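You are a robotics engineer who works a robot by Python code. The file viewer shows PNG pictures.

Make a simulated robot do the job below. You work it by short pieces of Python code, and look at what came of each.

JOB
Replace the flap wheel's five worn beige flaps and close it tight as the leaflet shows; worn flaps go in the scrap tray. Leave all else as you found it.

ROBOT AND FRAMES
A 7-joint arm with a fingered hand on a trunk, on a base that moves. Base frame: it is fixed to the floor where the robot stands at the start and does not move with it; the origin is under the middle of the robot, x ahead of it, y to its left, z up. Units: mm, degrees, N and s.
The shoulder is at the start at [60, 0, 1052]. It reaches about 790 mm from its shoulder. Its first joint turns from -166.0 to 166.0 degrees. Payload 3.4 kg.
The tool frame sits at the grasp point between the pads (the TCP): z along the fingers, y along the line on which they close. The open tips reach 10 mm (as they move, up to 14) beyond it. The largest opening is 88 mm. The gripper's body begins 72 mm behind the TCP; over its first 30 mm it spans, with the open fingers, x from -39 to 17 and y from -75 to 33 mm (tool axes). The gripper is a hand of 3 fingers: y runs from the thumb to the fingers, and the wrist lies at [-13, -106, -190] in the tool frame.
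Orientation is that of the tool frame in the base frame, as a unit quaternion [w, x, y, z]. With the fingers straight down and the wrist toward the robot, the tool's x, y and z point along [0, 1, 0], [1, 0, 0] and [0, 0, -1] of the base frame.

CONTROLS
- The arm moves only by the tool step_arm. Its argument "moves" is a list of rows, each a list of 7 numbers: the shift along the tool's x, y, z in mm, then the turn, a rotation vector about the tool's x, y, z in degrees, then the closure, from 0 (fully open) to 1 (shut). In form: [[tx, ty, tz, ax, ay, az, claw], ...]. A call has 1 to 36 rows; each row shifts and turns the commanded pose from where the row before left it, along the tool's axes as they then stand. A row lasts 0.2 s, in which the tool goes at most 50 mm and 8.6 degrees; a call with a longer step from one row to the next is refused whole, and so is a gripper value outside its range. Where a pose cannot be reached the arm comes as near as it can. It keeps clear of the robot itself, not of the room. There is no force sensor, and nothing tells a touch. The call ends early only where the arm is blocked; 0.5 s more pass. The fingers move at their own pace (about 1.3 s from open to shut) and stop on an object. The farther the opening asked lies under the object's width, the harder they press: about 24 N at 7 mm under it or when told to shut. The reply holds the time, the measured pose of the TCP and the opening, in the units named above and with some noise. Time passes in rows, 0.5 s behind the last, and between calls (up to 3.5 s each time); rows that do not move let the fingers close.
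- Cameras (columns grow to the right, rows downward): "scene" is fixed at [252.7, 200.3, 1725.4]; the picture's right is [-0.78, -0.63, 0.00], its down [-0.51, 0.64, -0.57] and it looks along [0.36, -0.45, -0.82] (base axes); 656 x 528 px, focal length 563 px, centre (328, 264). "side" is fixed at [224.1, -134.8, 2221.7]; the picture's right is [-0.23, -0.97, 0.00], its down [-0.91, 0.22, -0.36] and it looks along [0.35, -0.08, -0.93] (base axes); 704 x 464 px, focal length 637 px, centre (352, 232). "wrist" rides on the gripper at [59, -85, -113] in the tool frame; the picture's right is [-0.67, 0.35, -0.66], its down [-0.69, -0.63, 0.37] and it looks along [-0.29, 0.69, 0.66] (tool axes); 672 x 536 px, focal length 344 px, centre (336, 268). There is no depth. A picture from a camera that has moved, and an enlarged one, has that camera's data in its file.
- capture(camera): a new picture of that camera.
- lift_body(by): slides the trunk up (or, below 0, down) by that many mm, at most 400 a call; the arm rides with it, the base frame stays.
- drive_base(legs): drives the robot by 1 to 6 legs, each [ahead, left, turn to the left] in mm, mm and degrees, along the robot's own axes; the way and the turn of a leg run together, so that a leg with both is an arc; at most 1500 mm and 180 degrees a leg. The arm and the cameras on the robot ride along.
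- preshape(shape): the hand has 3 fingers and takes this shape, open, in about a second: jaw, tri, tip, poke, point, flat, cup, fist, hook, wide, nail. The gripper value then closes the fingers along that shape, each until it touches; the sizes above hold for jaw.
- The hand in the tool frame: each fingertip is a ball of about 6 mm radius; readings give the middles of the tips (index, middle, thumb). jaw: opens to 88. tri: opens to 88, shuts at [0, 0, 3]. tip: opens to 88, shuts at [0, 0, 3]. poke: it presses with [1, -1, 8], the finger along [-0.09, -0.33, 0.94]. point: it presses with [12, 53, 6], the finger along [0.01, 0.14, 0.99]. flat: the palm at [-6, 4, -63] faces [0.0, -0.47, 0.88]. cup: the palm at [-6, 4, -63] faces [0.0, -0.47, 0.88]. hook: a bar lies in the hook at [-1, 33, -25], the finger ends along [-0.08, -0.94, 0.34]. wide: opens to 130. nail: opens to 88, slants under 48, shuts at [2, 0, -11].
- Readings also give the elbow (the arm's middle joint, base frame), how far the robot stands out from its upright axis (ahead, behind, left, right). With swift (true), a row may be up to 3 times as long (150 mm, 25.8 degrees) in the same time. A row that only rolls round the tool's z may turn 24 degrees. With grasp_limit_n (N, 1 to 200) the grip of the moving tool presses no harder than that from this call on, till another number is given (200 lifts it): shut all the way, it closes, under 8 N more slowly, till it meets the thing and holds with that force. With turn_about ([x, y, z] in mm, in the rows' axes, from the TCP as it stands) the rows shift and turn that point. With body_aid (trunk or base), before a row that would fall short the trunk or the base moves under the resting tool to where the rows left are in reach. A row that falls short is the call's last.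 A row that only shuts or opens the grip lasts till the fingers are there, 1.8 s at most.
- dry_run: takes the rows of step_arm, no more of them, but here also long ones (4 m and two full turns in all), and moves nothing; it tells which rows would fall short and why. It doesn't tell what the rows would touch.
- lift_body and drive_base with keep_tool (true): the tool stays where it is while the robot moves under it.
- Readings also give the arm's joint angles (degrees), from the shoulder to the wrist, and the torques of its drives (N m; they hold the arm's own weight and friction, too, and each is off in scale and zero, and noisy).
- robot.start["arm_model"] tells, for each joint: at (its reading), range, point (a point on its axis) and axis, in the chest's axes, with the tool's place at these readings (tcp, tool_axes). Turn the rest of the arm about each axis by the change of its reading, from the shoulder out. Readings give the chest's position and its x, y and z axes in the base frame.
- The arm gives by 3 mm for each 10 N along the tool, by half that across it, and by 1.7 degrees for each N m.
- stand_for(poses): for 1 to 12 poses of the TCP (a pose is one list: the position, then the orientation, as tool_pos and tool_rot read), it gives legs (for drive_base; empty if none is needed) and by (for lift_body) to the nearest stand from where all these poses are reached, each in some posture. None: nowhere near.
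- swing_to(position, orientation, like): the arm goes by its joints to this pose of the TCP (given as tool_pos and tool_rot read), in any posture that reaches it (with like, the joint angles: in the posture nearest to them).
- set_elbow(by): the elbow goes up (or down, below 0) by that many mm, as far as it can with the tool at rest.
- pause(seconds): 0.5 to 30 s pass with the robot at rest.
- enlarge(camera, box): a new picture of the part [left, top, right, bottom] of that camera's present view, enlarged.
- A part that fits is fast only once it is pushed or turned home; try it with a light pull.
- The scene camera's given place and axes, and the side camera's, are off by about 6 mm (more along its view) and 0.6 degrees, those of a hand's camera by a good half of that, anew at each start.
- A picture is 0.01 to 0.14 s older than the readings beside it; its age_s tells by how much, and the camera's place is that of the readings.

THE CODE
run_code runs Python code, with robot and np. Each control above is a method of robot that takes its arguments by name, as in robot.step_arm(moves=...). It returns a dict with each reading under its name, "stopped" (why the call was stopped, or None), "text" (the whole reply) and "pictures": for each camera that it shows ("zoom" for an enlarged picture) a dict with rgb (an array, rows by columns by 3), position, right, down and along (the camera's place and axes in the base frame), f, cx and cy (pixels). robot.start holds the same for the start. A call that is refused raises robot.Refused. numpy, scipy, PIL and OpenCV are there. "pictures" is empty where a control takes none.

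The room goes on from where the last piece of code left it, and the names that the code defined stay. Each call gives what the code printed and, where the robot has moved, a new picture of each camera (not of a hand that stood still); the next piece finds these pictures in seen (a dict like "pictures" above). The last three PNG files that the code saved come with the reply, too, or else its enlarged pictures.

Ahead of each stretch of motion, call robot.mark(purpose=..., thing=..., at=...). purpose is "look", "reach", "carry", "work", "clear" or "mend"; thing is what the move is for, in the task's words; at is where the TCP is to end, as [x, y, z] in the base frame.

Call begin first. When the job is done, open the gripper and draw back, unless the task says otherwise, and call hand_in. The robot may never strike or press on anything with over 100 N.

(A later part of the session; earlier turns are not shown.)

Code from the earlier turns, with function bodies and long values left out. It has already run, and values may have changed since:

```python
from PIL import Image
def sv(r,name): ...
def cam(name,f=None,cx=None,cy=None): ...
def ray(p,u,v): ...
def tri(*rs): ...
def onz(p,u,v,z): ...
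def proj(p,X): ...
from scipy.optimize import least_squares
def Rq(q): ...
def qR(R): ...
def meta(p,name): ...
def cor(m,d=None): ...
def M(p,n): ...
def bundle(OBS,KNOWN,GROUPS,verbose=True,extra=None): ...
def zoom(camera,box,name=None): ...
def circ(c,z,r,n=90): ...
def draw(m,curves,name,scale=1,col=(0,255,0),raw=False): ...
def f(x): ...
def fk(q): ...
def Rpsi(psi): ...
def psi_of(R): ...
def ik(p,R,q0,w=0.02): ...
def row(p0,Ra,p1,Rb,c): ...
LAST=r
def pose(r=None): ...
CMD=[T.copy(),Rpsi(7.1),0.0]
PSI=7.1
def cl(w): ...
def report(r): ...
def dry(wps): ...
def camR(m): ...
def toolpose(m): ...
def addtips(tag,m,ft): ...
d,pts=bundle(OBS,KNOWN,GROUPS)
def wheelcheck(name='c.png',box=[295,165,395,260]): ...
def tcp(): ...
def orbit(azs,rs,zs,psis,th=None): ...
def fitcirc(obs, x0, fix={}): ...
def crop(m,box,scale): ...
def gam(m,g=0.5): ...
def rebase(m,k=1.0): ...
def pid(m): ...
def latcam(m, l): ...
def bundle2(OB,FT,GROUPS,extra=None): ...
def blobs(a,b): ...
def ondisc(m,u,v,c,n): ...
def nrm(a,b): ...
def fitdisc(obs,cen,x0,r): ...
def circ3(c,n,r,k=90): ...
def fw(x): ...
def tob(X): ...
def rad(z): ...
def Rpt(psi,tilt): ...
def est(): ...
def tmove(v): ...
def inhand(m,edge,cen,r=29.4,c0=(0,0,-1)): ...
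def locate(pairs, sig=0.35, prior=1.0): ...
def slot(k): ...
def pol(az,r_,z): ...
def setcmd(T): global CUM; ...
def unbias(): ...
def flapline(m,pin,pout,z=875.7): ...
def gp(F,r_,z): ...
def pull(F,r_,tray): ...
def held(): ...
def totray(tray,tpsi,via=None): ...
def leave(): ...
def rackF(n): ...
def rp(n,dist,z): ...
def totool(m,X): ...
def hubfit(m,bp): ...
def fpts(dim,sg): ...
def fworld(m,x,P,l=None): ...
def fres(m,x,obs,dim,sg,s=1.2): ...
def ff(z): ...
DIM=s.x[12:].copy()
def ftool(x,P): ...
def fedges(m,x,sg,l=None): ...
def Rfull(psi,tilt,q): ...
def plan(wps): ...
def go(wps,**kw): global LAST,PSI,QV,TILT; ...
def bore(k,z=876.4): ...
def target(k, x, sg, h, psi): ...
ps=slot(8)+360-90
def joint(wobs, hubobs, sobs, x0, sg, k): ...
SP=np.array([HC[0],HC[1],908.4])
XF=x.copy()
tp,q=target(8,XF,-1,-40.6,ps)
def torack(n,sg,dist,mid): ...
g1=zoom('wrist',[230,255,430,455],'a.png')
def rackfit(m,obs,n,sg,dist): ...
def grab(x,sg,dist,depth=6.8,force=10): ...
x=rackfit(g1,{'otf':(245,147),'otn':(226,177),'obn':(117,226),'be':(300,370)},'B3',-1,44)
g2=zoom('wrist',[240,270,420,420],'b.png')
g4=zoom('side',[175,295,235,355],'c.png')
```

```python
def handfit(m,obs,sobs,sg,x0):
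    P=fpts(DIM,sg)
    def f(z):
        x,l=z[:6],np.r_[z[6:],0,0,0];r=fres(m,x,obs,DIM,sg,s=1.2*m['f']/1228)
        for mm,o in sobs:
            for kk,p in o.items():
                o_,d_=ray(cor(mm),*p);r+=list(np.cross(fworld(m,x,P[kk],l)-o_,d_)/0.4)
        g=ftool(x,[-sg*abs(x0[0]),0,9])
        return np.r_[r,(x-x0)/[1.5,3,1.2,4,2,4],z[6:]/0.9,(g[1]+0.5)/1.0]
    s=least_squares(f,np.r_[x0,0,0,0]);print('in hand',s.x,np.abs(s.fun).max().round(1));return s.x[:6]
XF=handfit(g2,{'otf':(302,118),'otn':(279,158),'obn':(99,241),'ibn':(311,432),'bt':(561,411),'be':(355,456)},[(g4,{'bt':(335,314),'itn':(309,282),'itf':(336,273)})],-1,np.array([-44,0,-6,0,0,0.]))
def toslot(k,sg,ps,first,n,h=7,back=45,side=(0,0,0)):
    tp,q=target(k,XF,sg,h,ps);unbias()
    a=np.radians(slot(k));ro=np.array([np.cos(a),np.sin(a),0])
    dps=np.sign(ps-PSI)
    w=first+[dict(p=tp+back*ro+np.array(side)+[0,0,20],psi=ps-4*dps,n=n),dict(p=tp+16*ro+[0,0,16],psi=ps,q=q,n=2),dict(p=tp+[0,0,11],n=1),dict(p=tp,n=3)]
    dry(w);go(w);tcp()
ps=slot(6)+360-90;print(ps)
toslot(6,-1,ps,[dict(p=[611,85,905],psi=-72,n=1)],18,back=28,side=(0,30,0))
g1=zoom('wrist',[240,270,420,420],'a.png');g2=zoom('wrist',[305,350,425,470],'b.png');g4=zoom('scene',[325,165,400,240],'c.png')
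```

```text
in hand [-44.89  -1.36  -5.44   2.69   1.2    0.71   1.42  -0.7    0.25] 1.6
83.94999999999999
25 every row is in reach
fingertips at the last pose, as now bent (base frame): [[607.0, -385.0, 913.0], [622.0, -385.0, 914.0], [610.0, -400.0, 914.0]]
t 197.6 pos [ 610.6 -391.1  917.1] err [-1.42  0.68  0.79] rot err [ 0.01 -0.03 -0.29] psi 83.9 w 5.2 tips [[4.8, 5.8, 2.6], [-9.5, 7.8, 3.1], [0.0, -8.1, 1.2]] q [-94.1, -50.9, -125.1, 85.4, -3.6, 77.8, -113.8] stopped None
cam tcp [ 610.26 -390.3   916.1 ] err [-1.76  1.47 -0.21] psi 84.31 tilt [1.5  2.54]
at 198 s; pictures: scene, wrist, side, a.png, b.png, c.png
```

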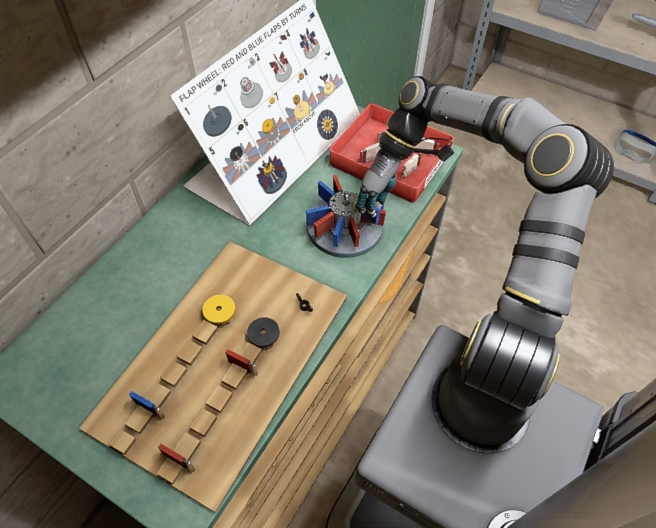

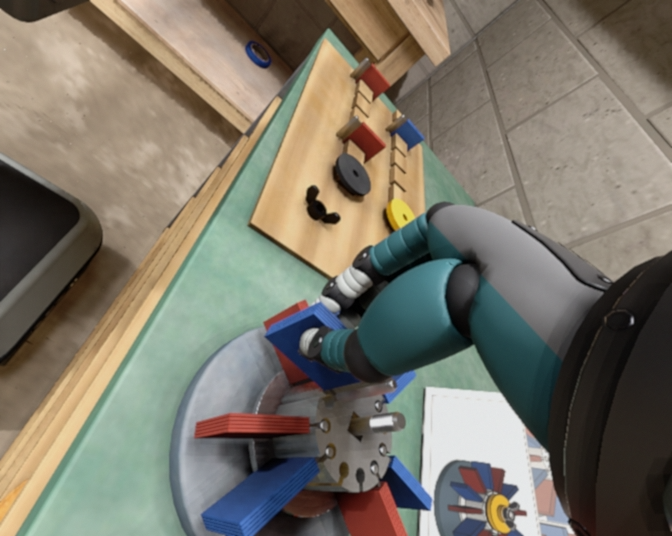

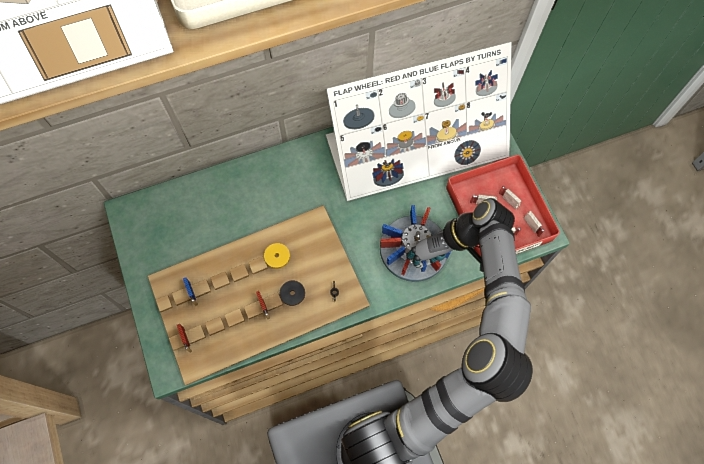

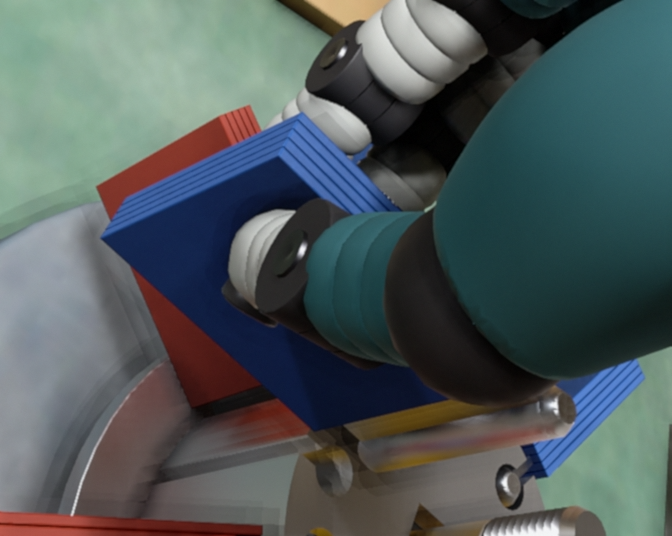

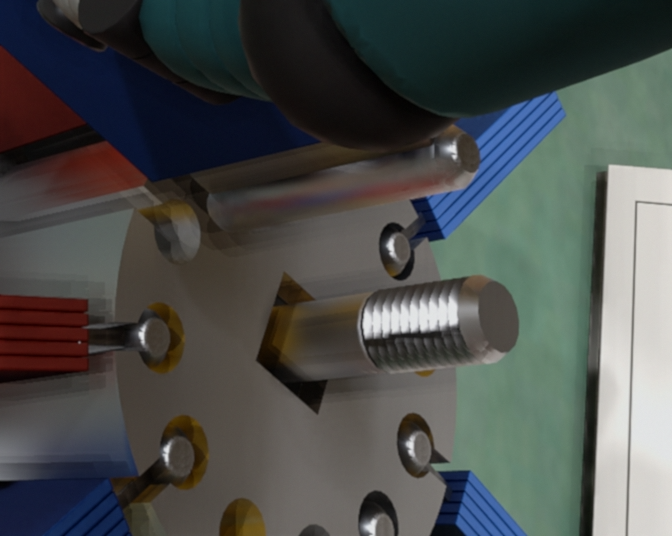

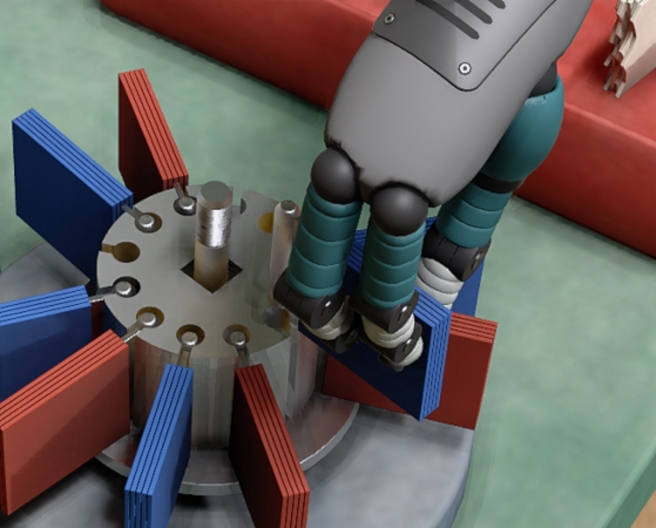

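```python
x,l,Tt,Rt,bb=joint([(g1,{'otf':(303,113),'otn':(279,153),'obn':(100,237),'ibn':(313,431),'bt':(565,407),'be':(359,452)})],
 [(g2,bore(6),(177,232)),(g2,bore(5),(160,338)),(g2,bore(4),(184,452)),(g2,bore(10),(397,250)),(g2,bore(0),(416,444)),(g2,SP,(498,316))],
 [(g4,{'bt':(289,205),'otn':(451,310),'otf':(436,320),'obf':(421,420)})],XF,-1,6)
XF=x.copy()
robot.mark(purpose='work',thing='new blue flap',at=[float(v) for v in target(6,XF,-1,-40,ps)[0]])
mv=bore(6,876.4+2.2)-bb;print(mv)
go([dict(d=mv*[1,1,0.5],n=1),dict(d=mv*[0,0,0.5],n=1)])
tcp();g1=zoom('wrist',[240,270,420,420],'a.png');g2=zoom('wrist',[305,350,425,470],'b.png');g4=zoom('scene',[335,180,385,230],'c.png')
```

```text
in hand [-44.05  -1.72  -7.04   2.37   1.06   0.5 ] lat [ 0.64 -0.05  1.1   0.04  0.03  0.05] max res 3.1 cost 13.4
foot-bore: radial 2.06 tang -0.83 up 9.44 | top-foot: radial 0.09 tang 0.24 | yaw err -0.1
[ 1.96 -1.04 -7.24]
t 198.5 pos [ 613.9 -392.8  907.3] err [-0.08  0.02 -1.76] rot err [ 0.   -0.15  0.17] psi 83.9 w 4.9 tips [[4.8, 5.8, 2.6], [-9.5, 7.8, 3.1], [0.0, -8.1, 1.2]] q [-95.0, -52.3, -125.6, 84.6, -4.4, 77.5, -114.0] stopped None
cam tcp [ 614.5  -390.25  907.97] err [ 0.52  2.57 -1.09] psi 84.97 tilt [1.58 2.59]
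at 198 s; pictures: scene, wrist, side, a.png, b.png, c.png
```

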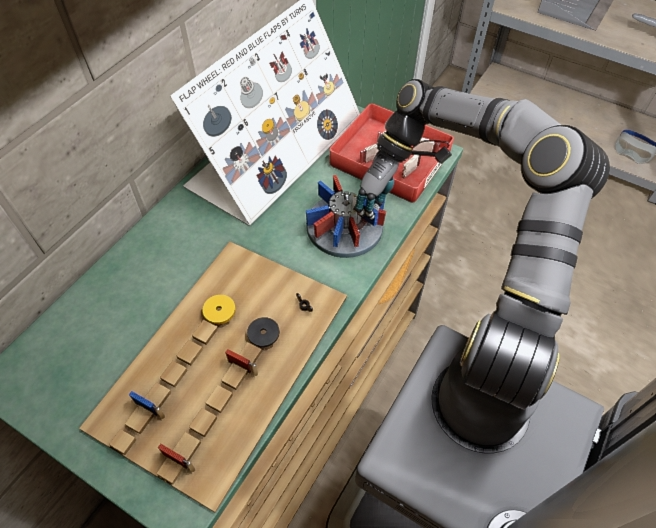

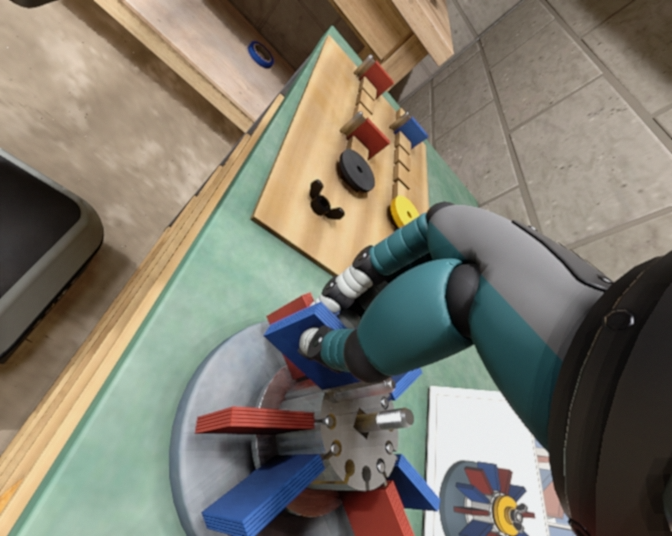

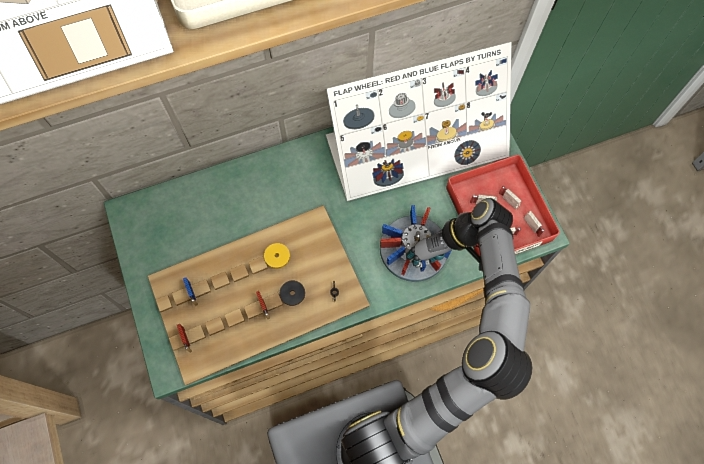

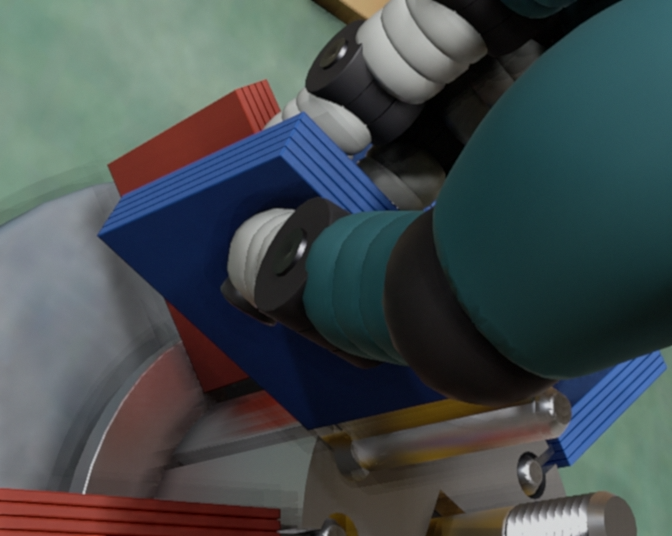

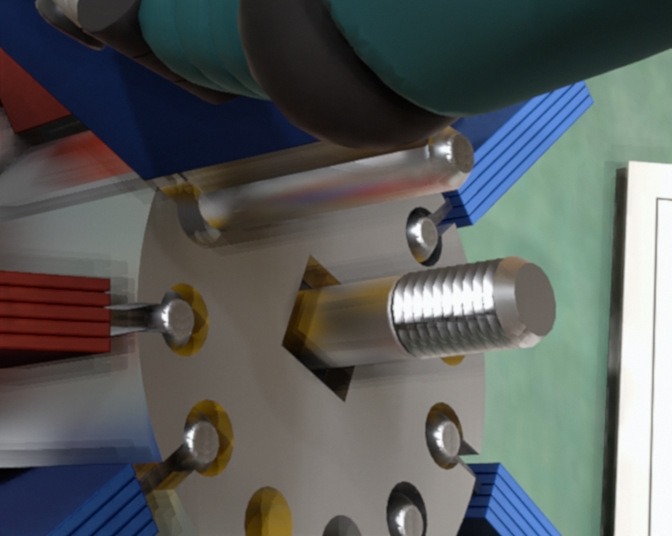

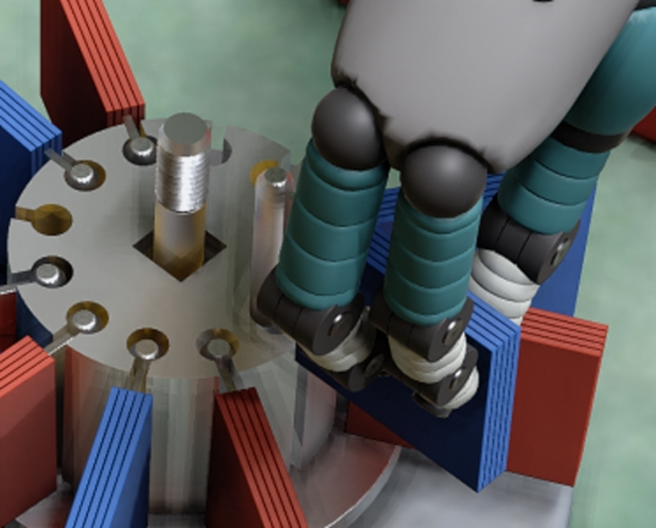

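```python
x,l,Tt,Rt,bb=joint([(g1,{'otf':(303,112),'otn':(280,152),'obn':(97,235),'ibn':(306,429),'bt':(560,407),'be':(352,452)})],
 [(g2,bore(5),(185,319)),(g2,bore(4),(209,438)),(g2,bore(10),(423,236)),(g2,bore(0),(445,436)),(g2,bore(3),(268,520)),(g2,SP,(535,301))],
 [(g4,{'bt':(276,176),'otn':(521,328),'otf':(499,343),'obf':(478,492)})],XF,-1,6)
g5=zoom('wrist',[315,372,365,422])
Image.fromarray(gam(g5,0.7)['rgb']).save('a.png')
draw(latcam(gam(g5,0.7),l),fedges(g1,x,-1,l)+[circ(bore(6),876.4,3.95)],'b.png')
```

```text
in hand [-43.98  -1.65  -6.19   2.8    1.95   0.57] lat [-0.13 -0.33  0.76  0.02 -0.04  0.07] max res 3.3 cost 14.2
foot-bore: radial -0.87 tang -1.32 up 0.27 | top-foot: radial -0.40 tang -0.04 | yaw err 0.5
at 198 s; pictures: a.png, b.png
```

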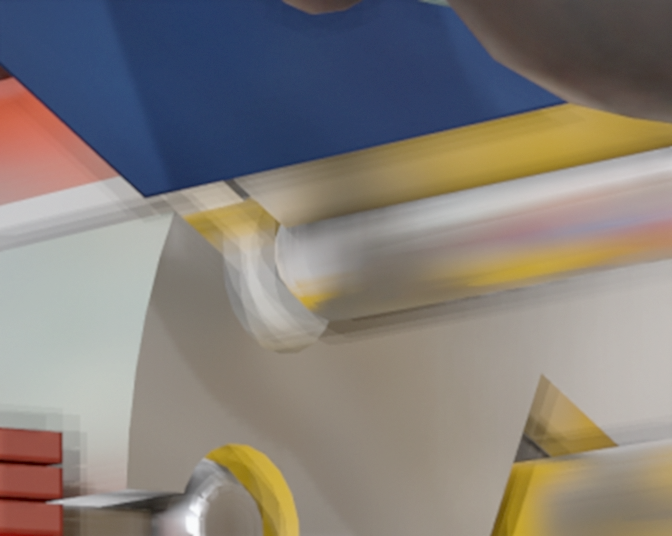

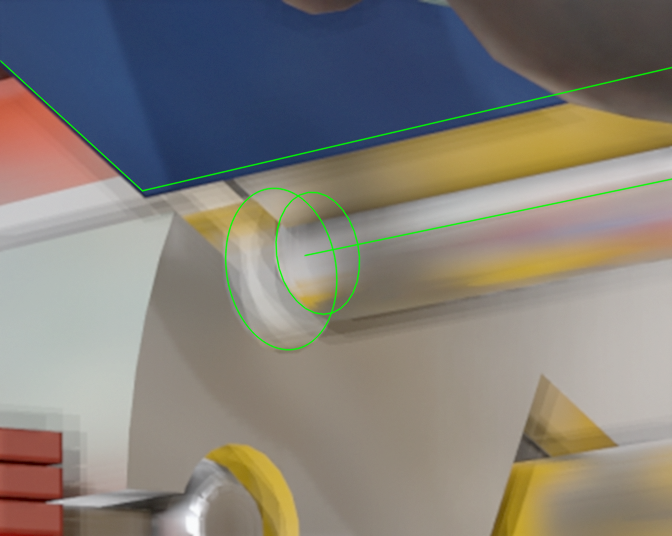

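```python
XF=x.copy()
mv=bore(6)-bb;mv[2]=0;print(mv)
go([dict(d=mv,n=1),dict(n=1),dict(d=[0,0,-6],n=3)])
tcp();g1=zoom('wrist',[240,270,420,420],'a.png');g4=zoom('scene',[335,180,385,230],'c.png')
```

```text
[-1.01 -1.22  0.  ]
t 199.9 pos [ 611.6 -393.6  903.2] err [-1.37  0.44  0.14] rot err [ 0.01 -0.03  0.18] psi 83.9 w 4.6 tips [[4.8, 5.8, 2.6], [-9.5, 7.8, 3.1], [0.0, -8.1, 1.2]] q [-94.9, -52.9, -125.7, 84.7, -4.9, 77.2, -114.3] stopped None
cam tcp [ 613.36 -393.3   904.21] err [0.39 0.74 1.15] psi 84.92 tilt [1.52 2.59]
at 200 s; pictures: scene, wrist, side, a.png, c.png
```

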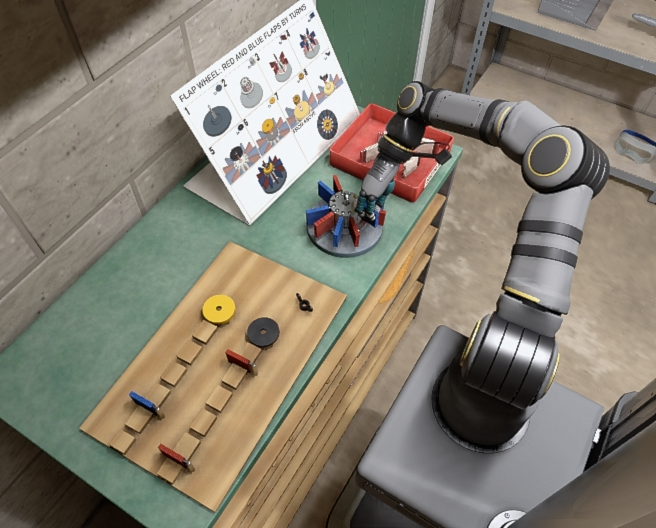

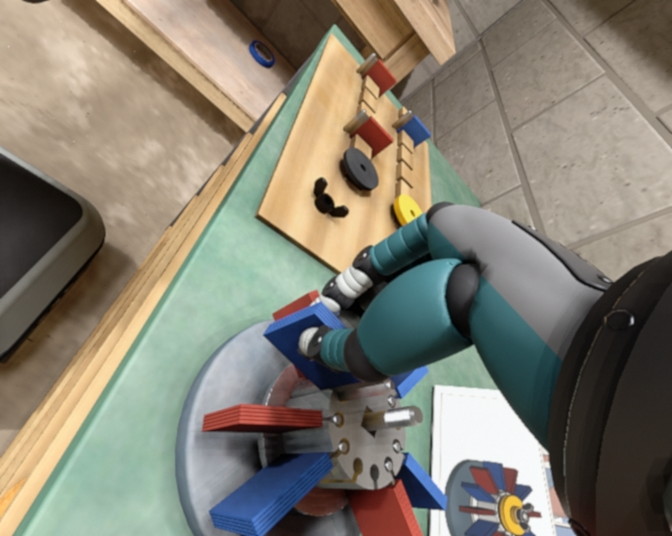

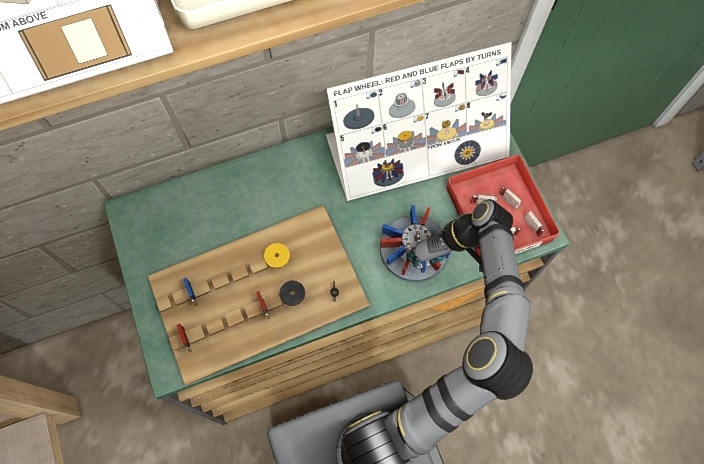

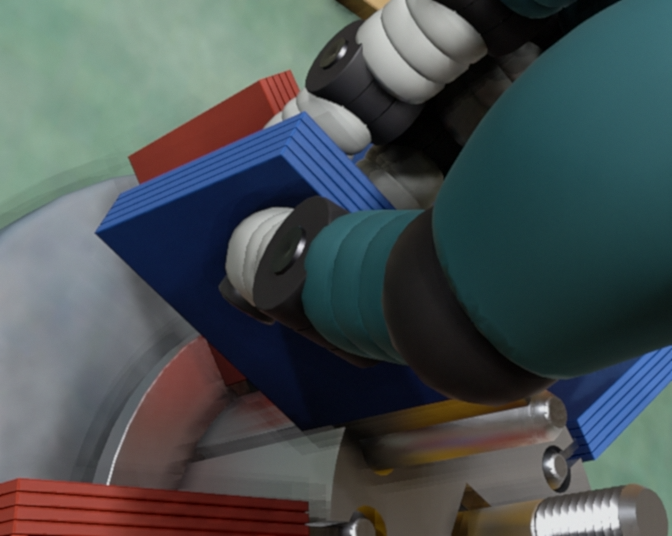

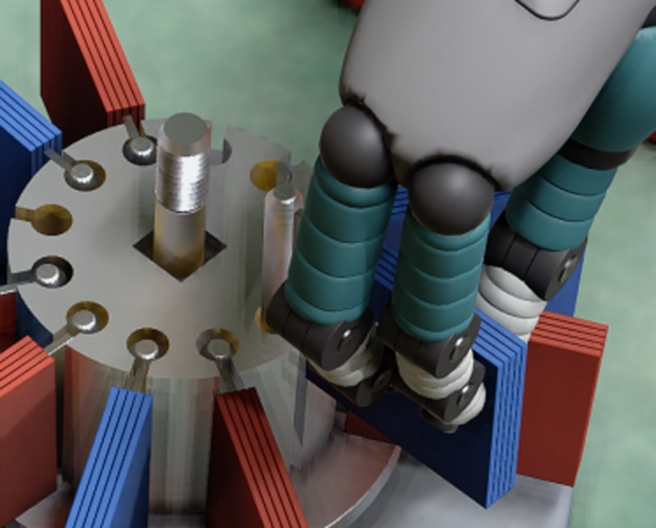

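```python
def home(k,sg,h_now,what):
    go([dict(d=[0,0,-(40.6+h_now)+6],n=3),dict(d=[0,0,-6],n=2)])
    m=zoom('wrist',[220,230,440,450],'a.png')
    robot.mark(purpose='clear',thing=what,at=[float(v) for v in CMD[0]+[0,0,24]])
    go([dict(c=cl(15),n=1),dict(d=[0,0,24],n=2)])
home(6,-1,-5.6,'new blue flap')
torack('R1',1,38,[dict(d=[-1,16,12],psi=86,q=[0,0,0],n=1)])
g1=zoom('wrist',[200,230,400,430],'b.png');hubS=zoom('scene',[315,173,385,243],'c.png')
```

```text
t 201.4 pos [ 611.  -393.8  868.5] err [-1.97  0.24  0.44] rot err [ 0.   -0.04  0.29] psi 83.9 w 4.9 tips [[4.8, 5.8, 2.6], [-9.6, 5.8, 3.3], [0.0, -8.1, 1.2]] q [-95.6, -57.0, -127.3, 85.2, -7.5, 73.6, -115.4] stopped None
t 203.4 pos [ 610.7 -394.3  891.7] err [-2.27 -0.26 -0.36] rot err [ 0.01 -0.03  0.18] psi 83.9 w 15.8 tips [[4.9, 13.5, 3.1], [-9.1, 12.2, 3.7], [0.3, -13.8, 1.6]] q [-94.4, -54.7, -125.3, 85.1, -6.6, 76.1, -114.2] stopped None
t 206.9 pos [628.2 -29.  860.2] err [-5.26  2.06 -0.8 ] rot err [ 0.02 -0.23 -0.25] psi 100.0 w 19.2 tips [[5.2, 14.6, 2.8], [-9.2, 15.4, 3.7], [0.9, -14.9, 2.3]] q [-135.1, -50.1, -121.1, 105.9, -6.1, 42.8, -86.2] stopped None
cam tcp [628.36 -27.49 859.65] err [-5.1   3.57 -1.35] psi 99.79 tilt [ 0.28 -0.04]
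at 207 s; pictures: scene, wrist, side, a.png, b.png, c.png
```

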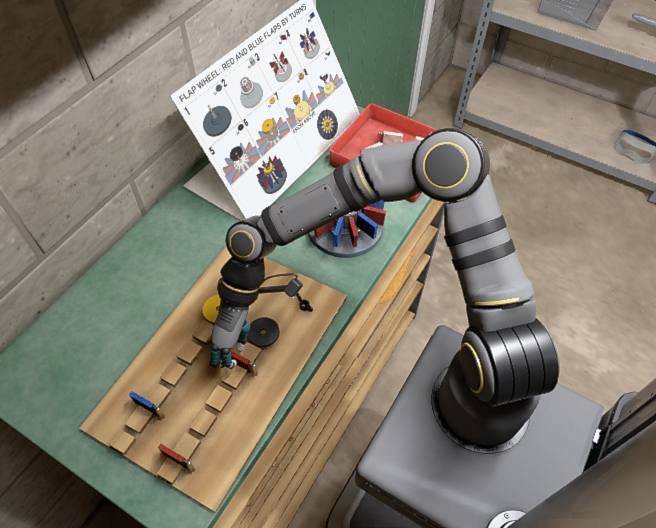

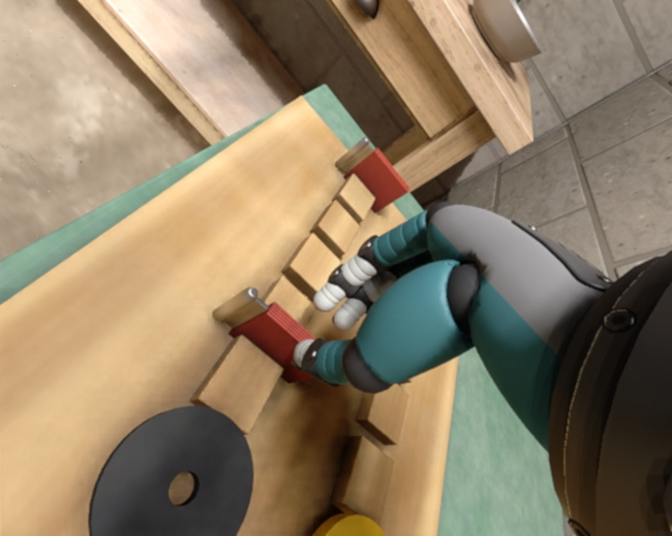

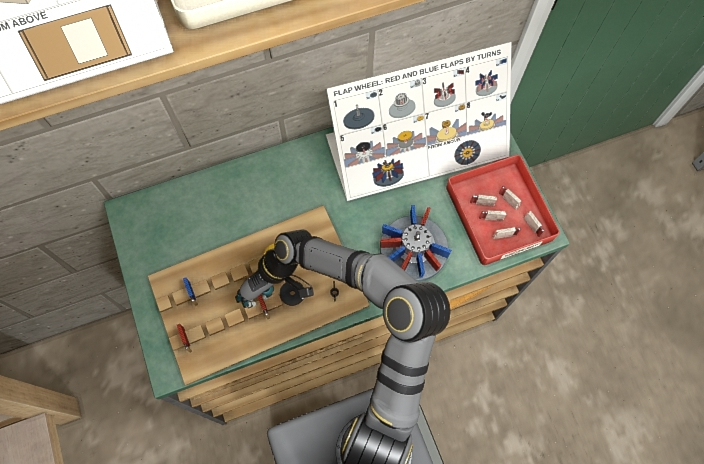

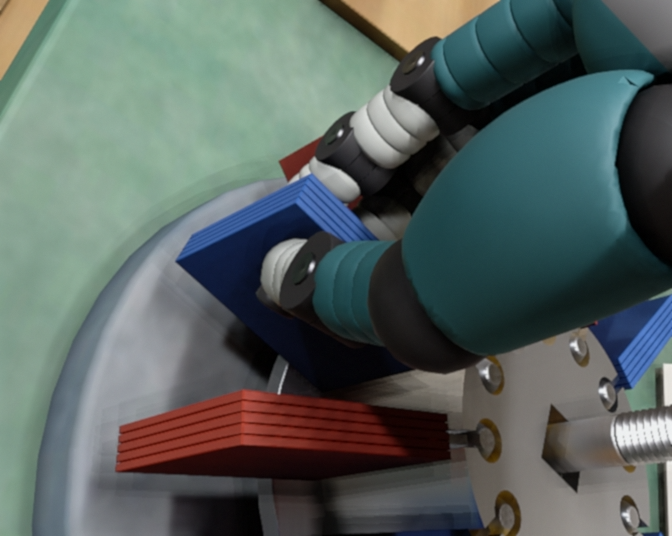

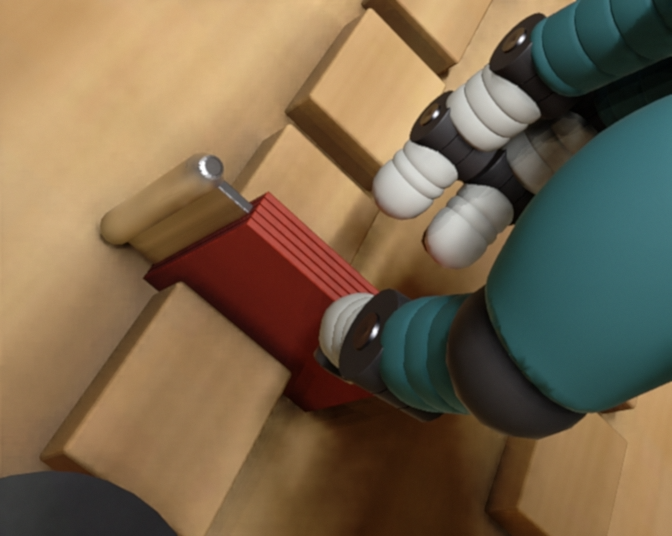

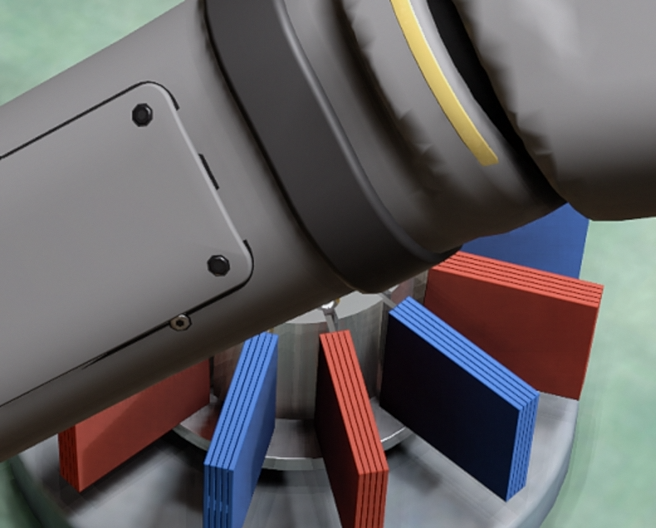

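```python
g2=zoom('wrist',[205,275,325,395],'a.png');hubD=zoom('side',[398,220,434,256],'b.png')
```

```text
at 207 s; pictures: a.png, b.png
```

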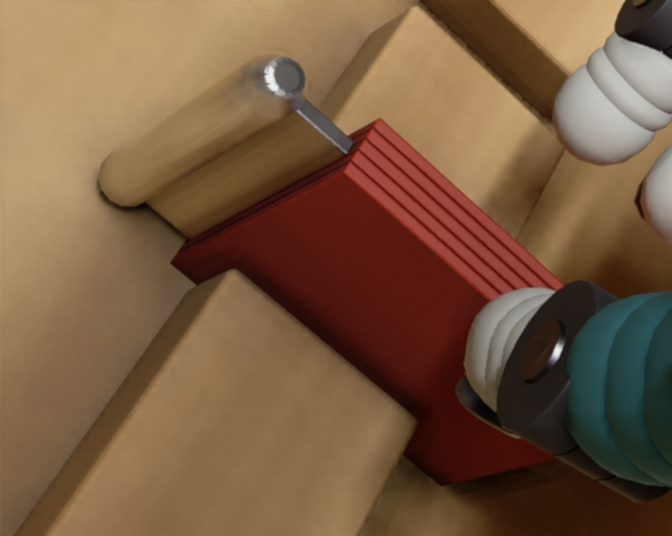

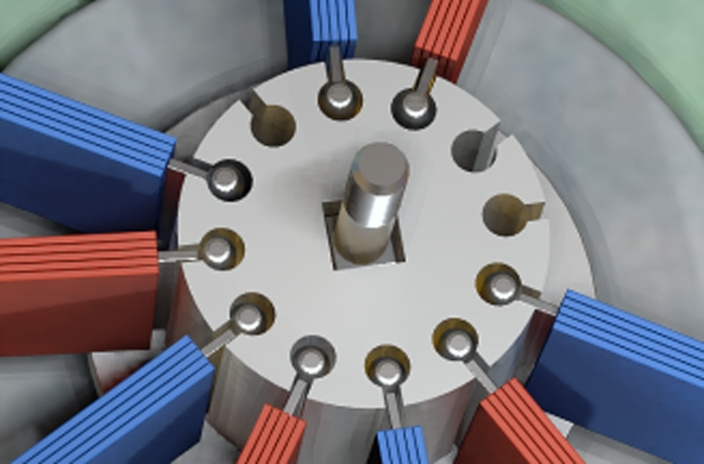

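```python
x=rackfit(g2,{'bt':(286,75),'itf':(380,119),'itn':(344,170),'ibn':(170,263),'obn':(442,486),'be':(101,193)},'R1',1,38)
draw(g2,fedges(g2,x,1),'a.png')
grab(x,1,38)
robot.mark(purpose='carry',thing='new red flap',at=[float(v) for v in pol(slot(11),63,870)])
go([dict(d=[0,0,8],n=1),dict(d=[0,0,40],n=2)])
tcp();g2=zoom('wrist',[210,250,360,390],'b.png');g4=zoom('side',[235,275,290,330],'c.png')
```

```text
prior [33.45 -3.85 11.35  0.    0.    0.  ] fit [34.75 -4.34 11.41  0.48  0.25 -0.87] 1.7
move [-3.24 -3.36 18.38]
t 209.0 pos [635.  -33.9 841.5] err [-2.23 -0.1  -1.12] rot err [ 0.02 -0.23 -0.13] psi 100.0 w 7.5 tips [[5.1, 7.5, 2.8], [-10.0, 9.0, 3.4], [0.6, -7.8, 2.5]] q [-136.1, -53.2, -123.1, 104.2, -7.8, 42.2, -87.3] stopped None
t 210.2 pos [636.4 -29.8 890.1] err [-0.83  4.   -0.52] rot err [ 0.02 -0.23 -0.13] psi 100.0 w 7.5 tips [[5.1, 7.5, 2.8], [-9.9, 8.4, 3.1], [0.6, -7.8, 2.5]] q [-134.0, -47.5, -118.8, 103.4, -4.7, 47.4, -85.3] stopped None
cam tcp [636.83 -29.9  889.57] err [-0.41  3.9  -1.05] psi 99.77 tilt [0.21 0.01]
at 210 s; pictures: scene, wrist, side, a.png, b.png, c.png
```

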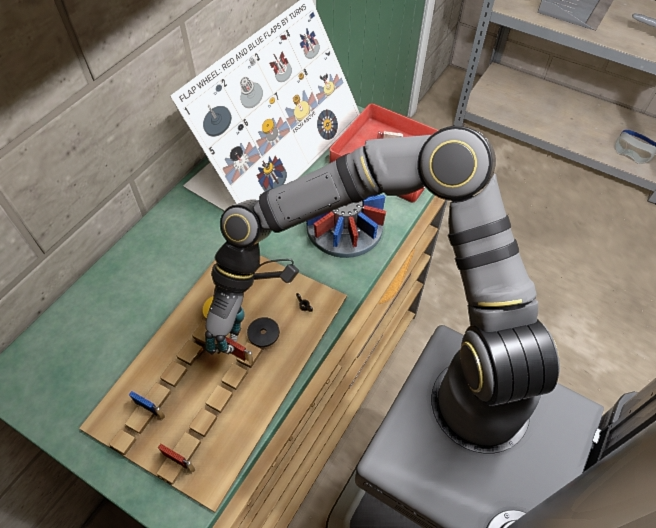

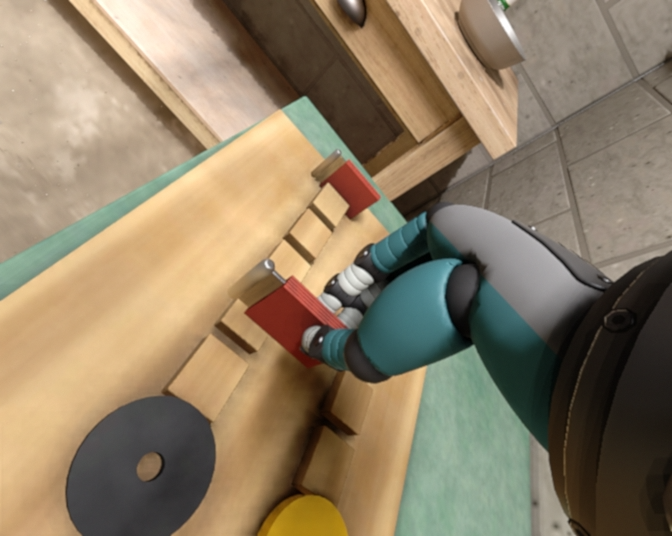

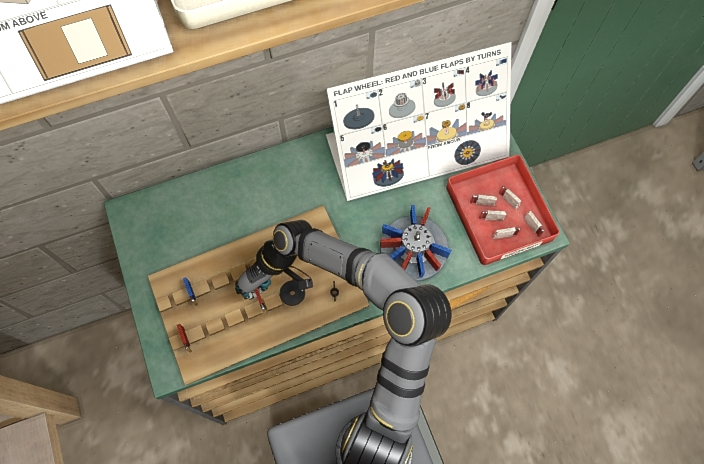

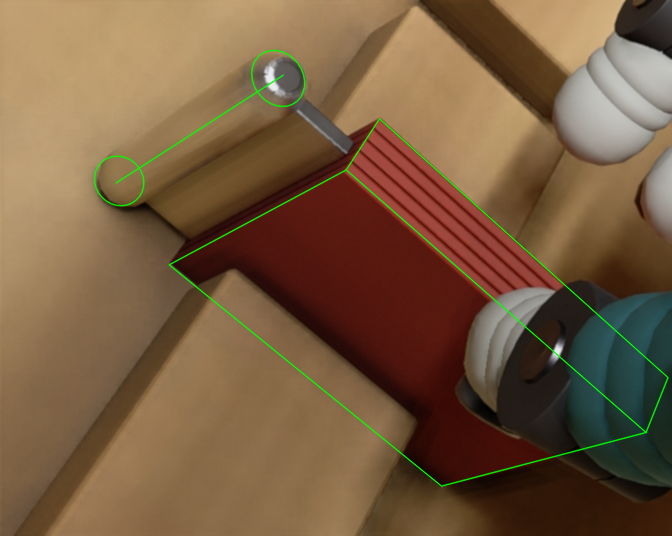

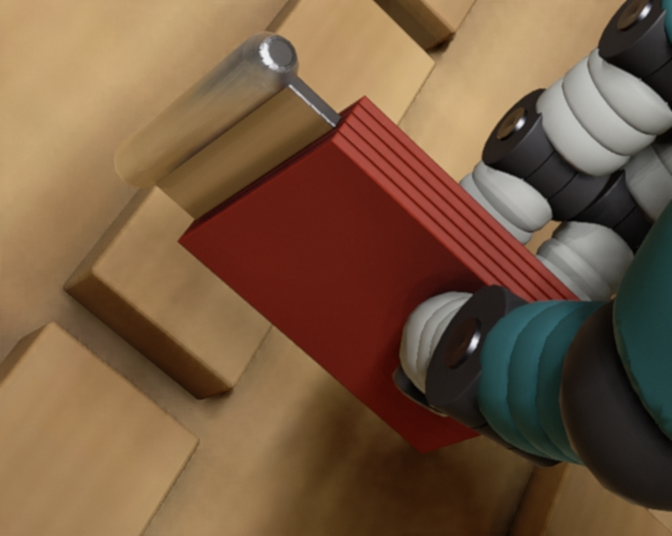

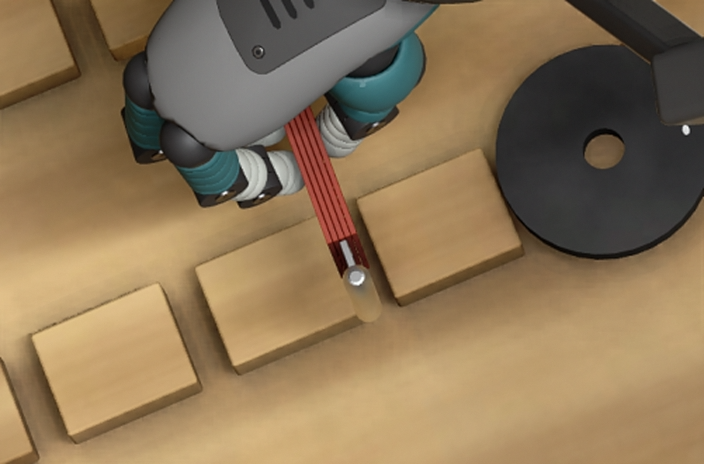

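```python
XF=handfit(g2,{'bt':(280,53),'itf':(364,95),'itn':(330,136),'ibn':(178,240),'obn':(422,454),'be':(117,173)},[(g4,{'bt':(357,276),'itf':(329,243),'itn':(355,235)})],1,np.array([38,0,-6.8,0,0,0.]))
MEAN=np.array([-0.5,0.8,0.9])
def toslot(k,sg,ps,first,n,ap,h=7.5):
    tp,q=target(k,XF,sg,h,ps);unbias();ap=np.array(ap,float)
    dps=np.sign(ps-PSI)
    w=first+[dict(p=tp+ap+[0,0,20],psi=ps-4*dps,n=n),dict(p=tp+0.35*ap*[1,0.6,0]+[0,0,16],psi=ps,q=q,n=2),dict(p=tp+[0,0,11],n=1),dict(p=tp,n=3)]
    dry(w);go(w);tcp()
ps=slot(3)+90;print(ps)
robot.mark(purpose='carry',thing='new red flap',at=[float(v) for v in pol(slot(3),63,870)])
toslot(3,1,ps,[dict(p=[636,-52,906],psi=93,n=1)],12,(-42,22,0))
g1=zoom('wrist',[210,250,360,390],'a.png');g2=zoom('wrist',[130,200,290,360],'b.png');g4=zoom('scene',[325,155,390,220],'c.png')
```

```text
in hand [40.24 -0.3  -6.35 -1.52 -2.01  1.12  0.47  0.4   0.14] 2.5
-6.049999999999997
19 every row is in reach
fingertips at the last pose, as now bent (base frame): [[684.0, -461.0, 911.0], [682.0, -476.0, 911.0], [667.0, -464.0, 913.0]]
t 214.6 pos [ 673.4 -465.8  915.5] err [-1.94 -0.88  0.14] rot err [ 0.11  0.12 -0.01] psi -6.0 w 6.3 tips [[5.1, 7.5, 2.8], [-9.9, 8.4, 3.1], [0.6, -7.8, 2.5]] q [-92.4, -36.7, -131.4, 99.7, -7.8, 26.3, -33.1] stopped None
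cam tcp [ 675.19 -464.59  916.76] err [-0.15  0.32  1.4 ] psi -4.91 tilt [-1.35  2.24]
at 215 s; pictures: scene, wrist, side, a.png, b.png, c.png
```

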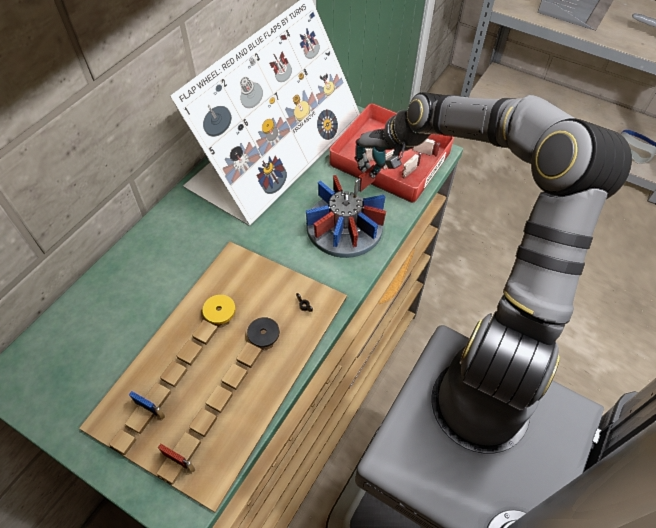

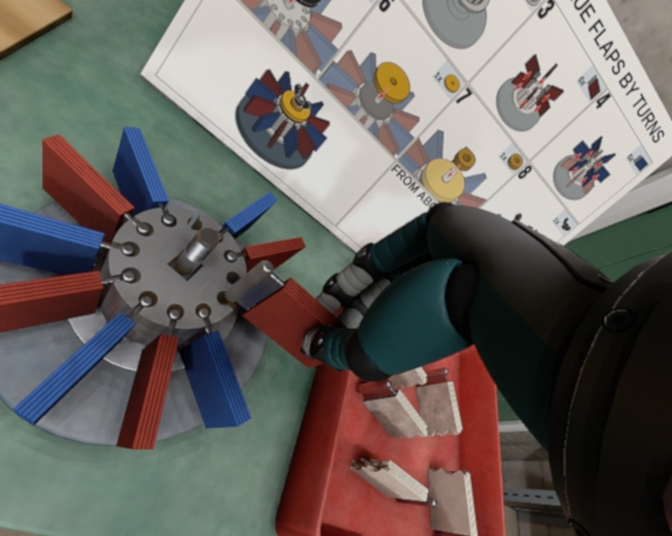

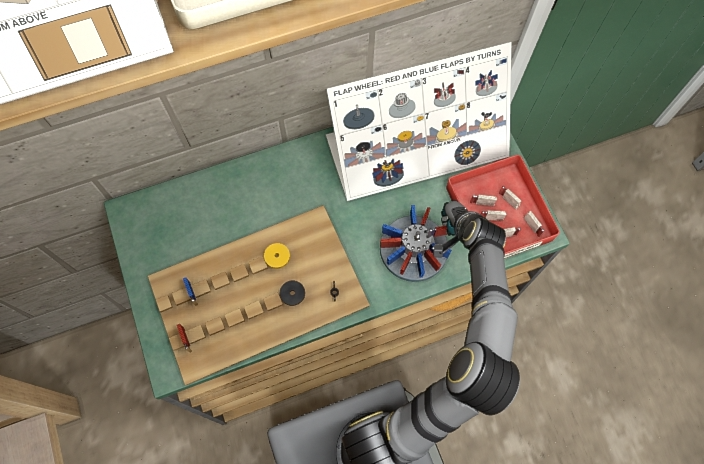

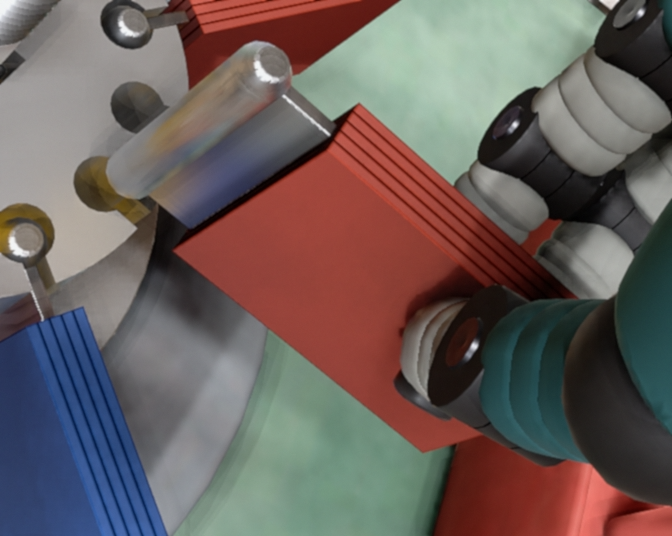

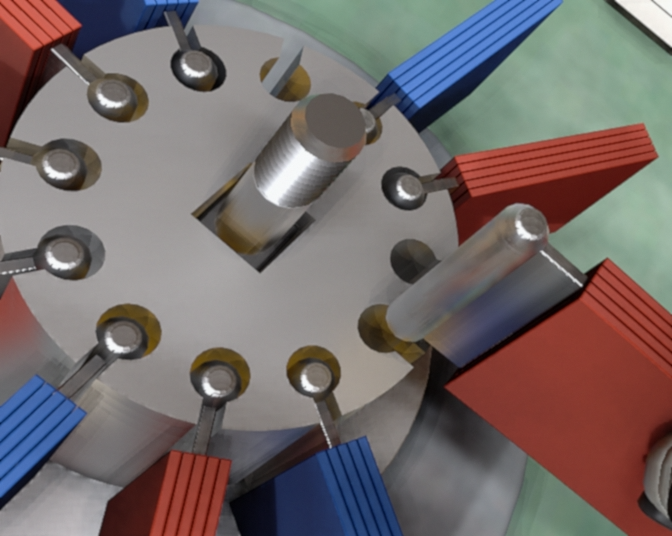

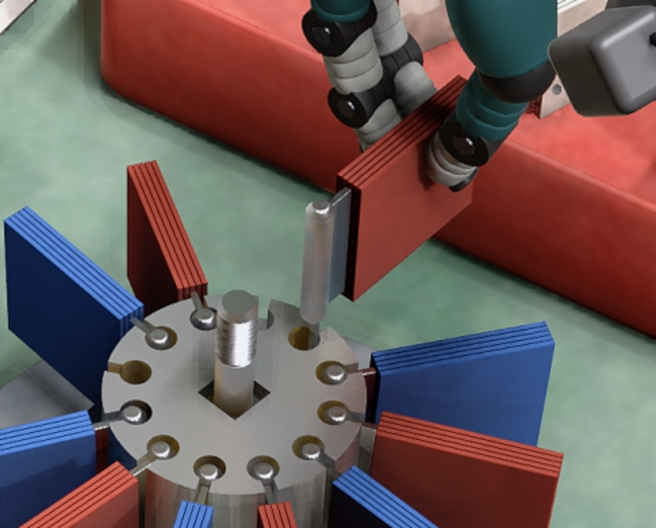

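```python
x,l,Tt,Rt,bb=joint([(g1,{'bt':(271,64),'itf':(359,103),'itn':(326,147),'ibn':(173,250),'obn':(422,453),'be':(110,184)})],
 [(g2,bore(k),p) for k,p in{3:(383,328),2:(413,261),4:(314,371),5:(220,374),6:(129,331),7:(71,253),8:(69,164),9:(118,98),11:(286,79)}.items()]+[(g2,SP,(335,122))],
 [(g4,{'bt':(321,206),'itf':(337,173),'itn':(358,187),'ibn':(353,302),'otf':(459,75)})],XF,1,3)
XF=x.copy()
robot.mark(purpose='work',thing='new red flap',at=[float(v) for v in target(3,XF,1,-40,ps)[0]])
mv=bore(3,876.4+2.5)-bb;print(mv)
go([dict(d=mv*[0.85,0.85,0.5],n=1),dict(d=mv*[0,0,0.5],n=1)])
tcp();g1=zoom('wrist',[210,250,360,390],'a.png');g2=zoom('wrist',[130,200,290,360],'b.png');g4=zoom('scene',[325,155,390,220],'c.png')
```

```text
in hand [39.97 -1.53 -5.63 -1.11 -2.01 -0.93] lat [-0.2  -0.65 -0.23 -0.01  0.    0.02] max res 2.2 cost 11.3
foot-bore: radial 0.58 tang -1.85 up 8.03 | top-foot: radial 0.07 tang 0.28 | yaw err 2.1
[ 1.9   0.38 -5.53]
t 215.9 pos [ 676.9 -465.4  908.7] err [-0.06 -0.81 -1.13] rot err [ 0.11  0.12 -0.01] psi -6.0 w 7.0 tips [[5.1, 7.5, 2.8], [-9.9, 8.4, 3.1], [0.6, -7.8, 2.5]] q [-93.3, -37.6, -132.1, 99.6, -8.5, 25.4, -32.6] stopped None
cam tcp [ 677.04 -464.7   910.6 ] err [ 0.08 -0.11  0.77] psi -4.9 tilt [-1.33  2.13]
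at 216 s; pictures: scene, wrist, side, a.png, b.png, c.png
```

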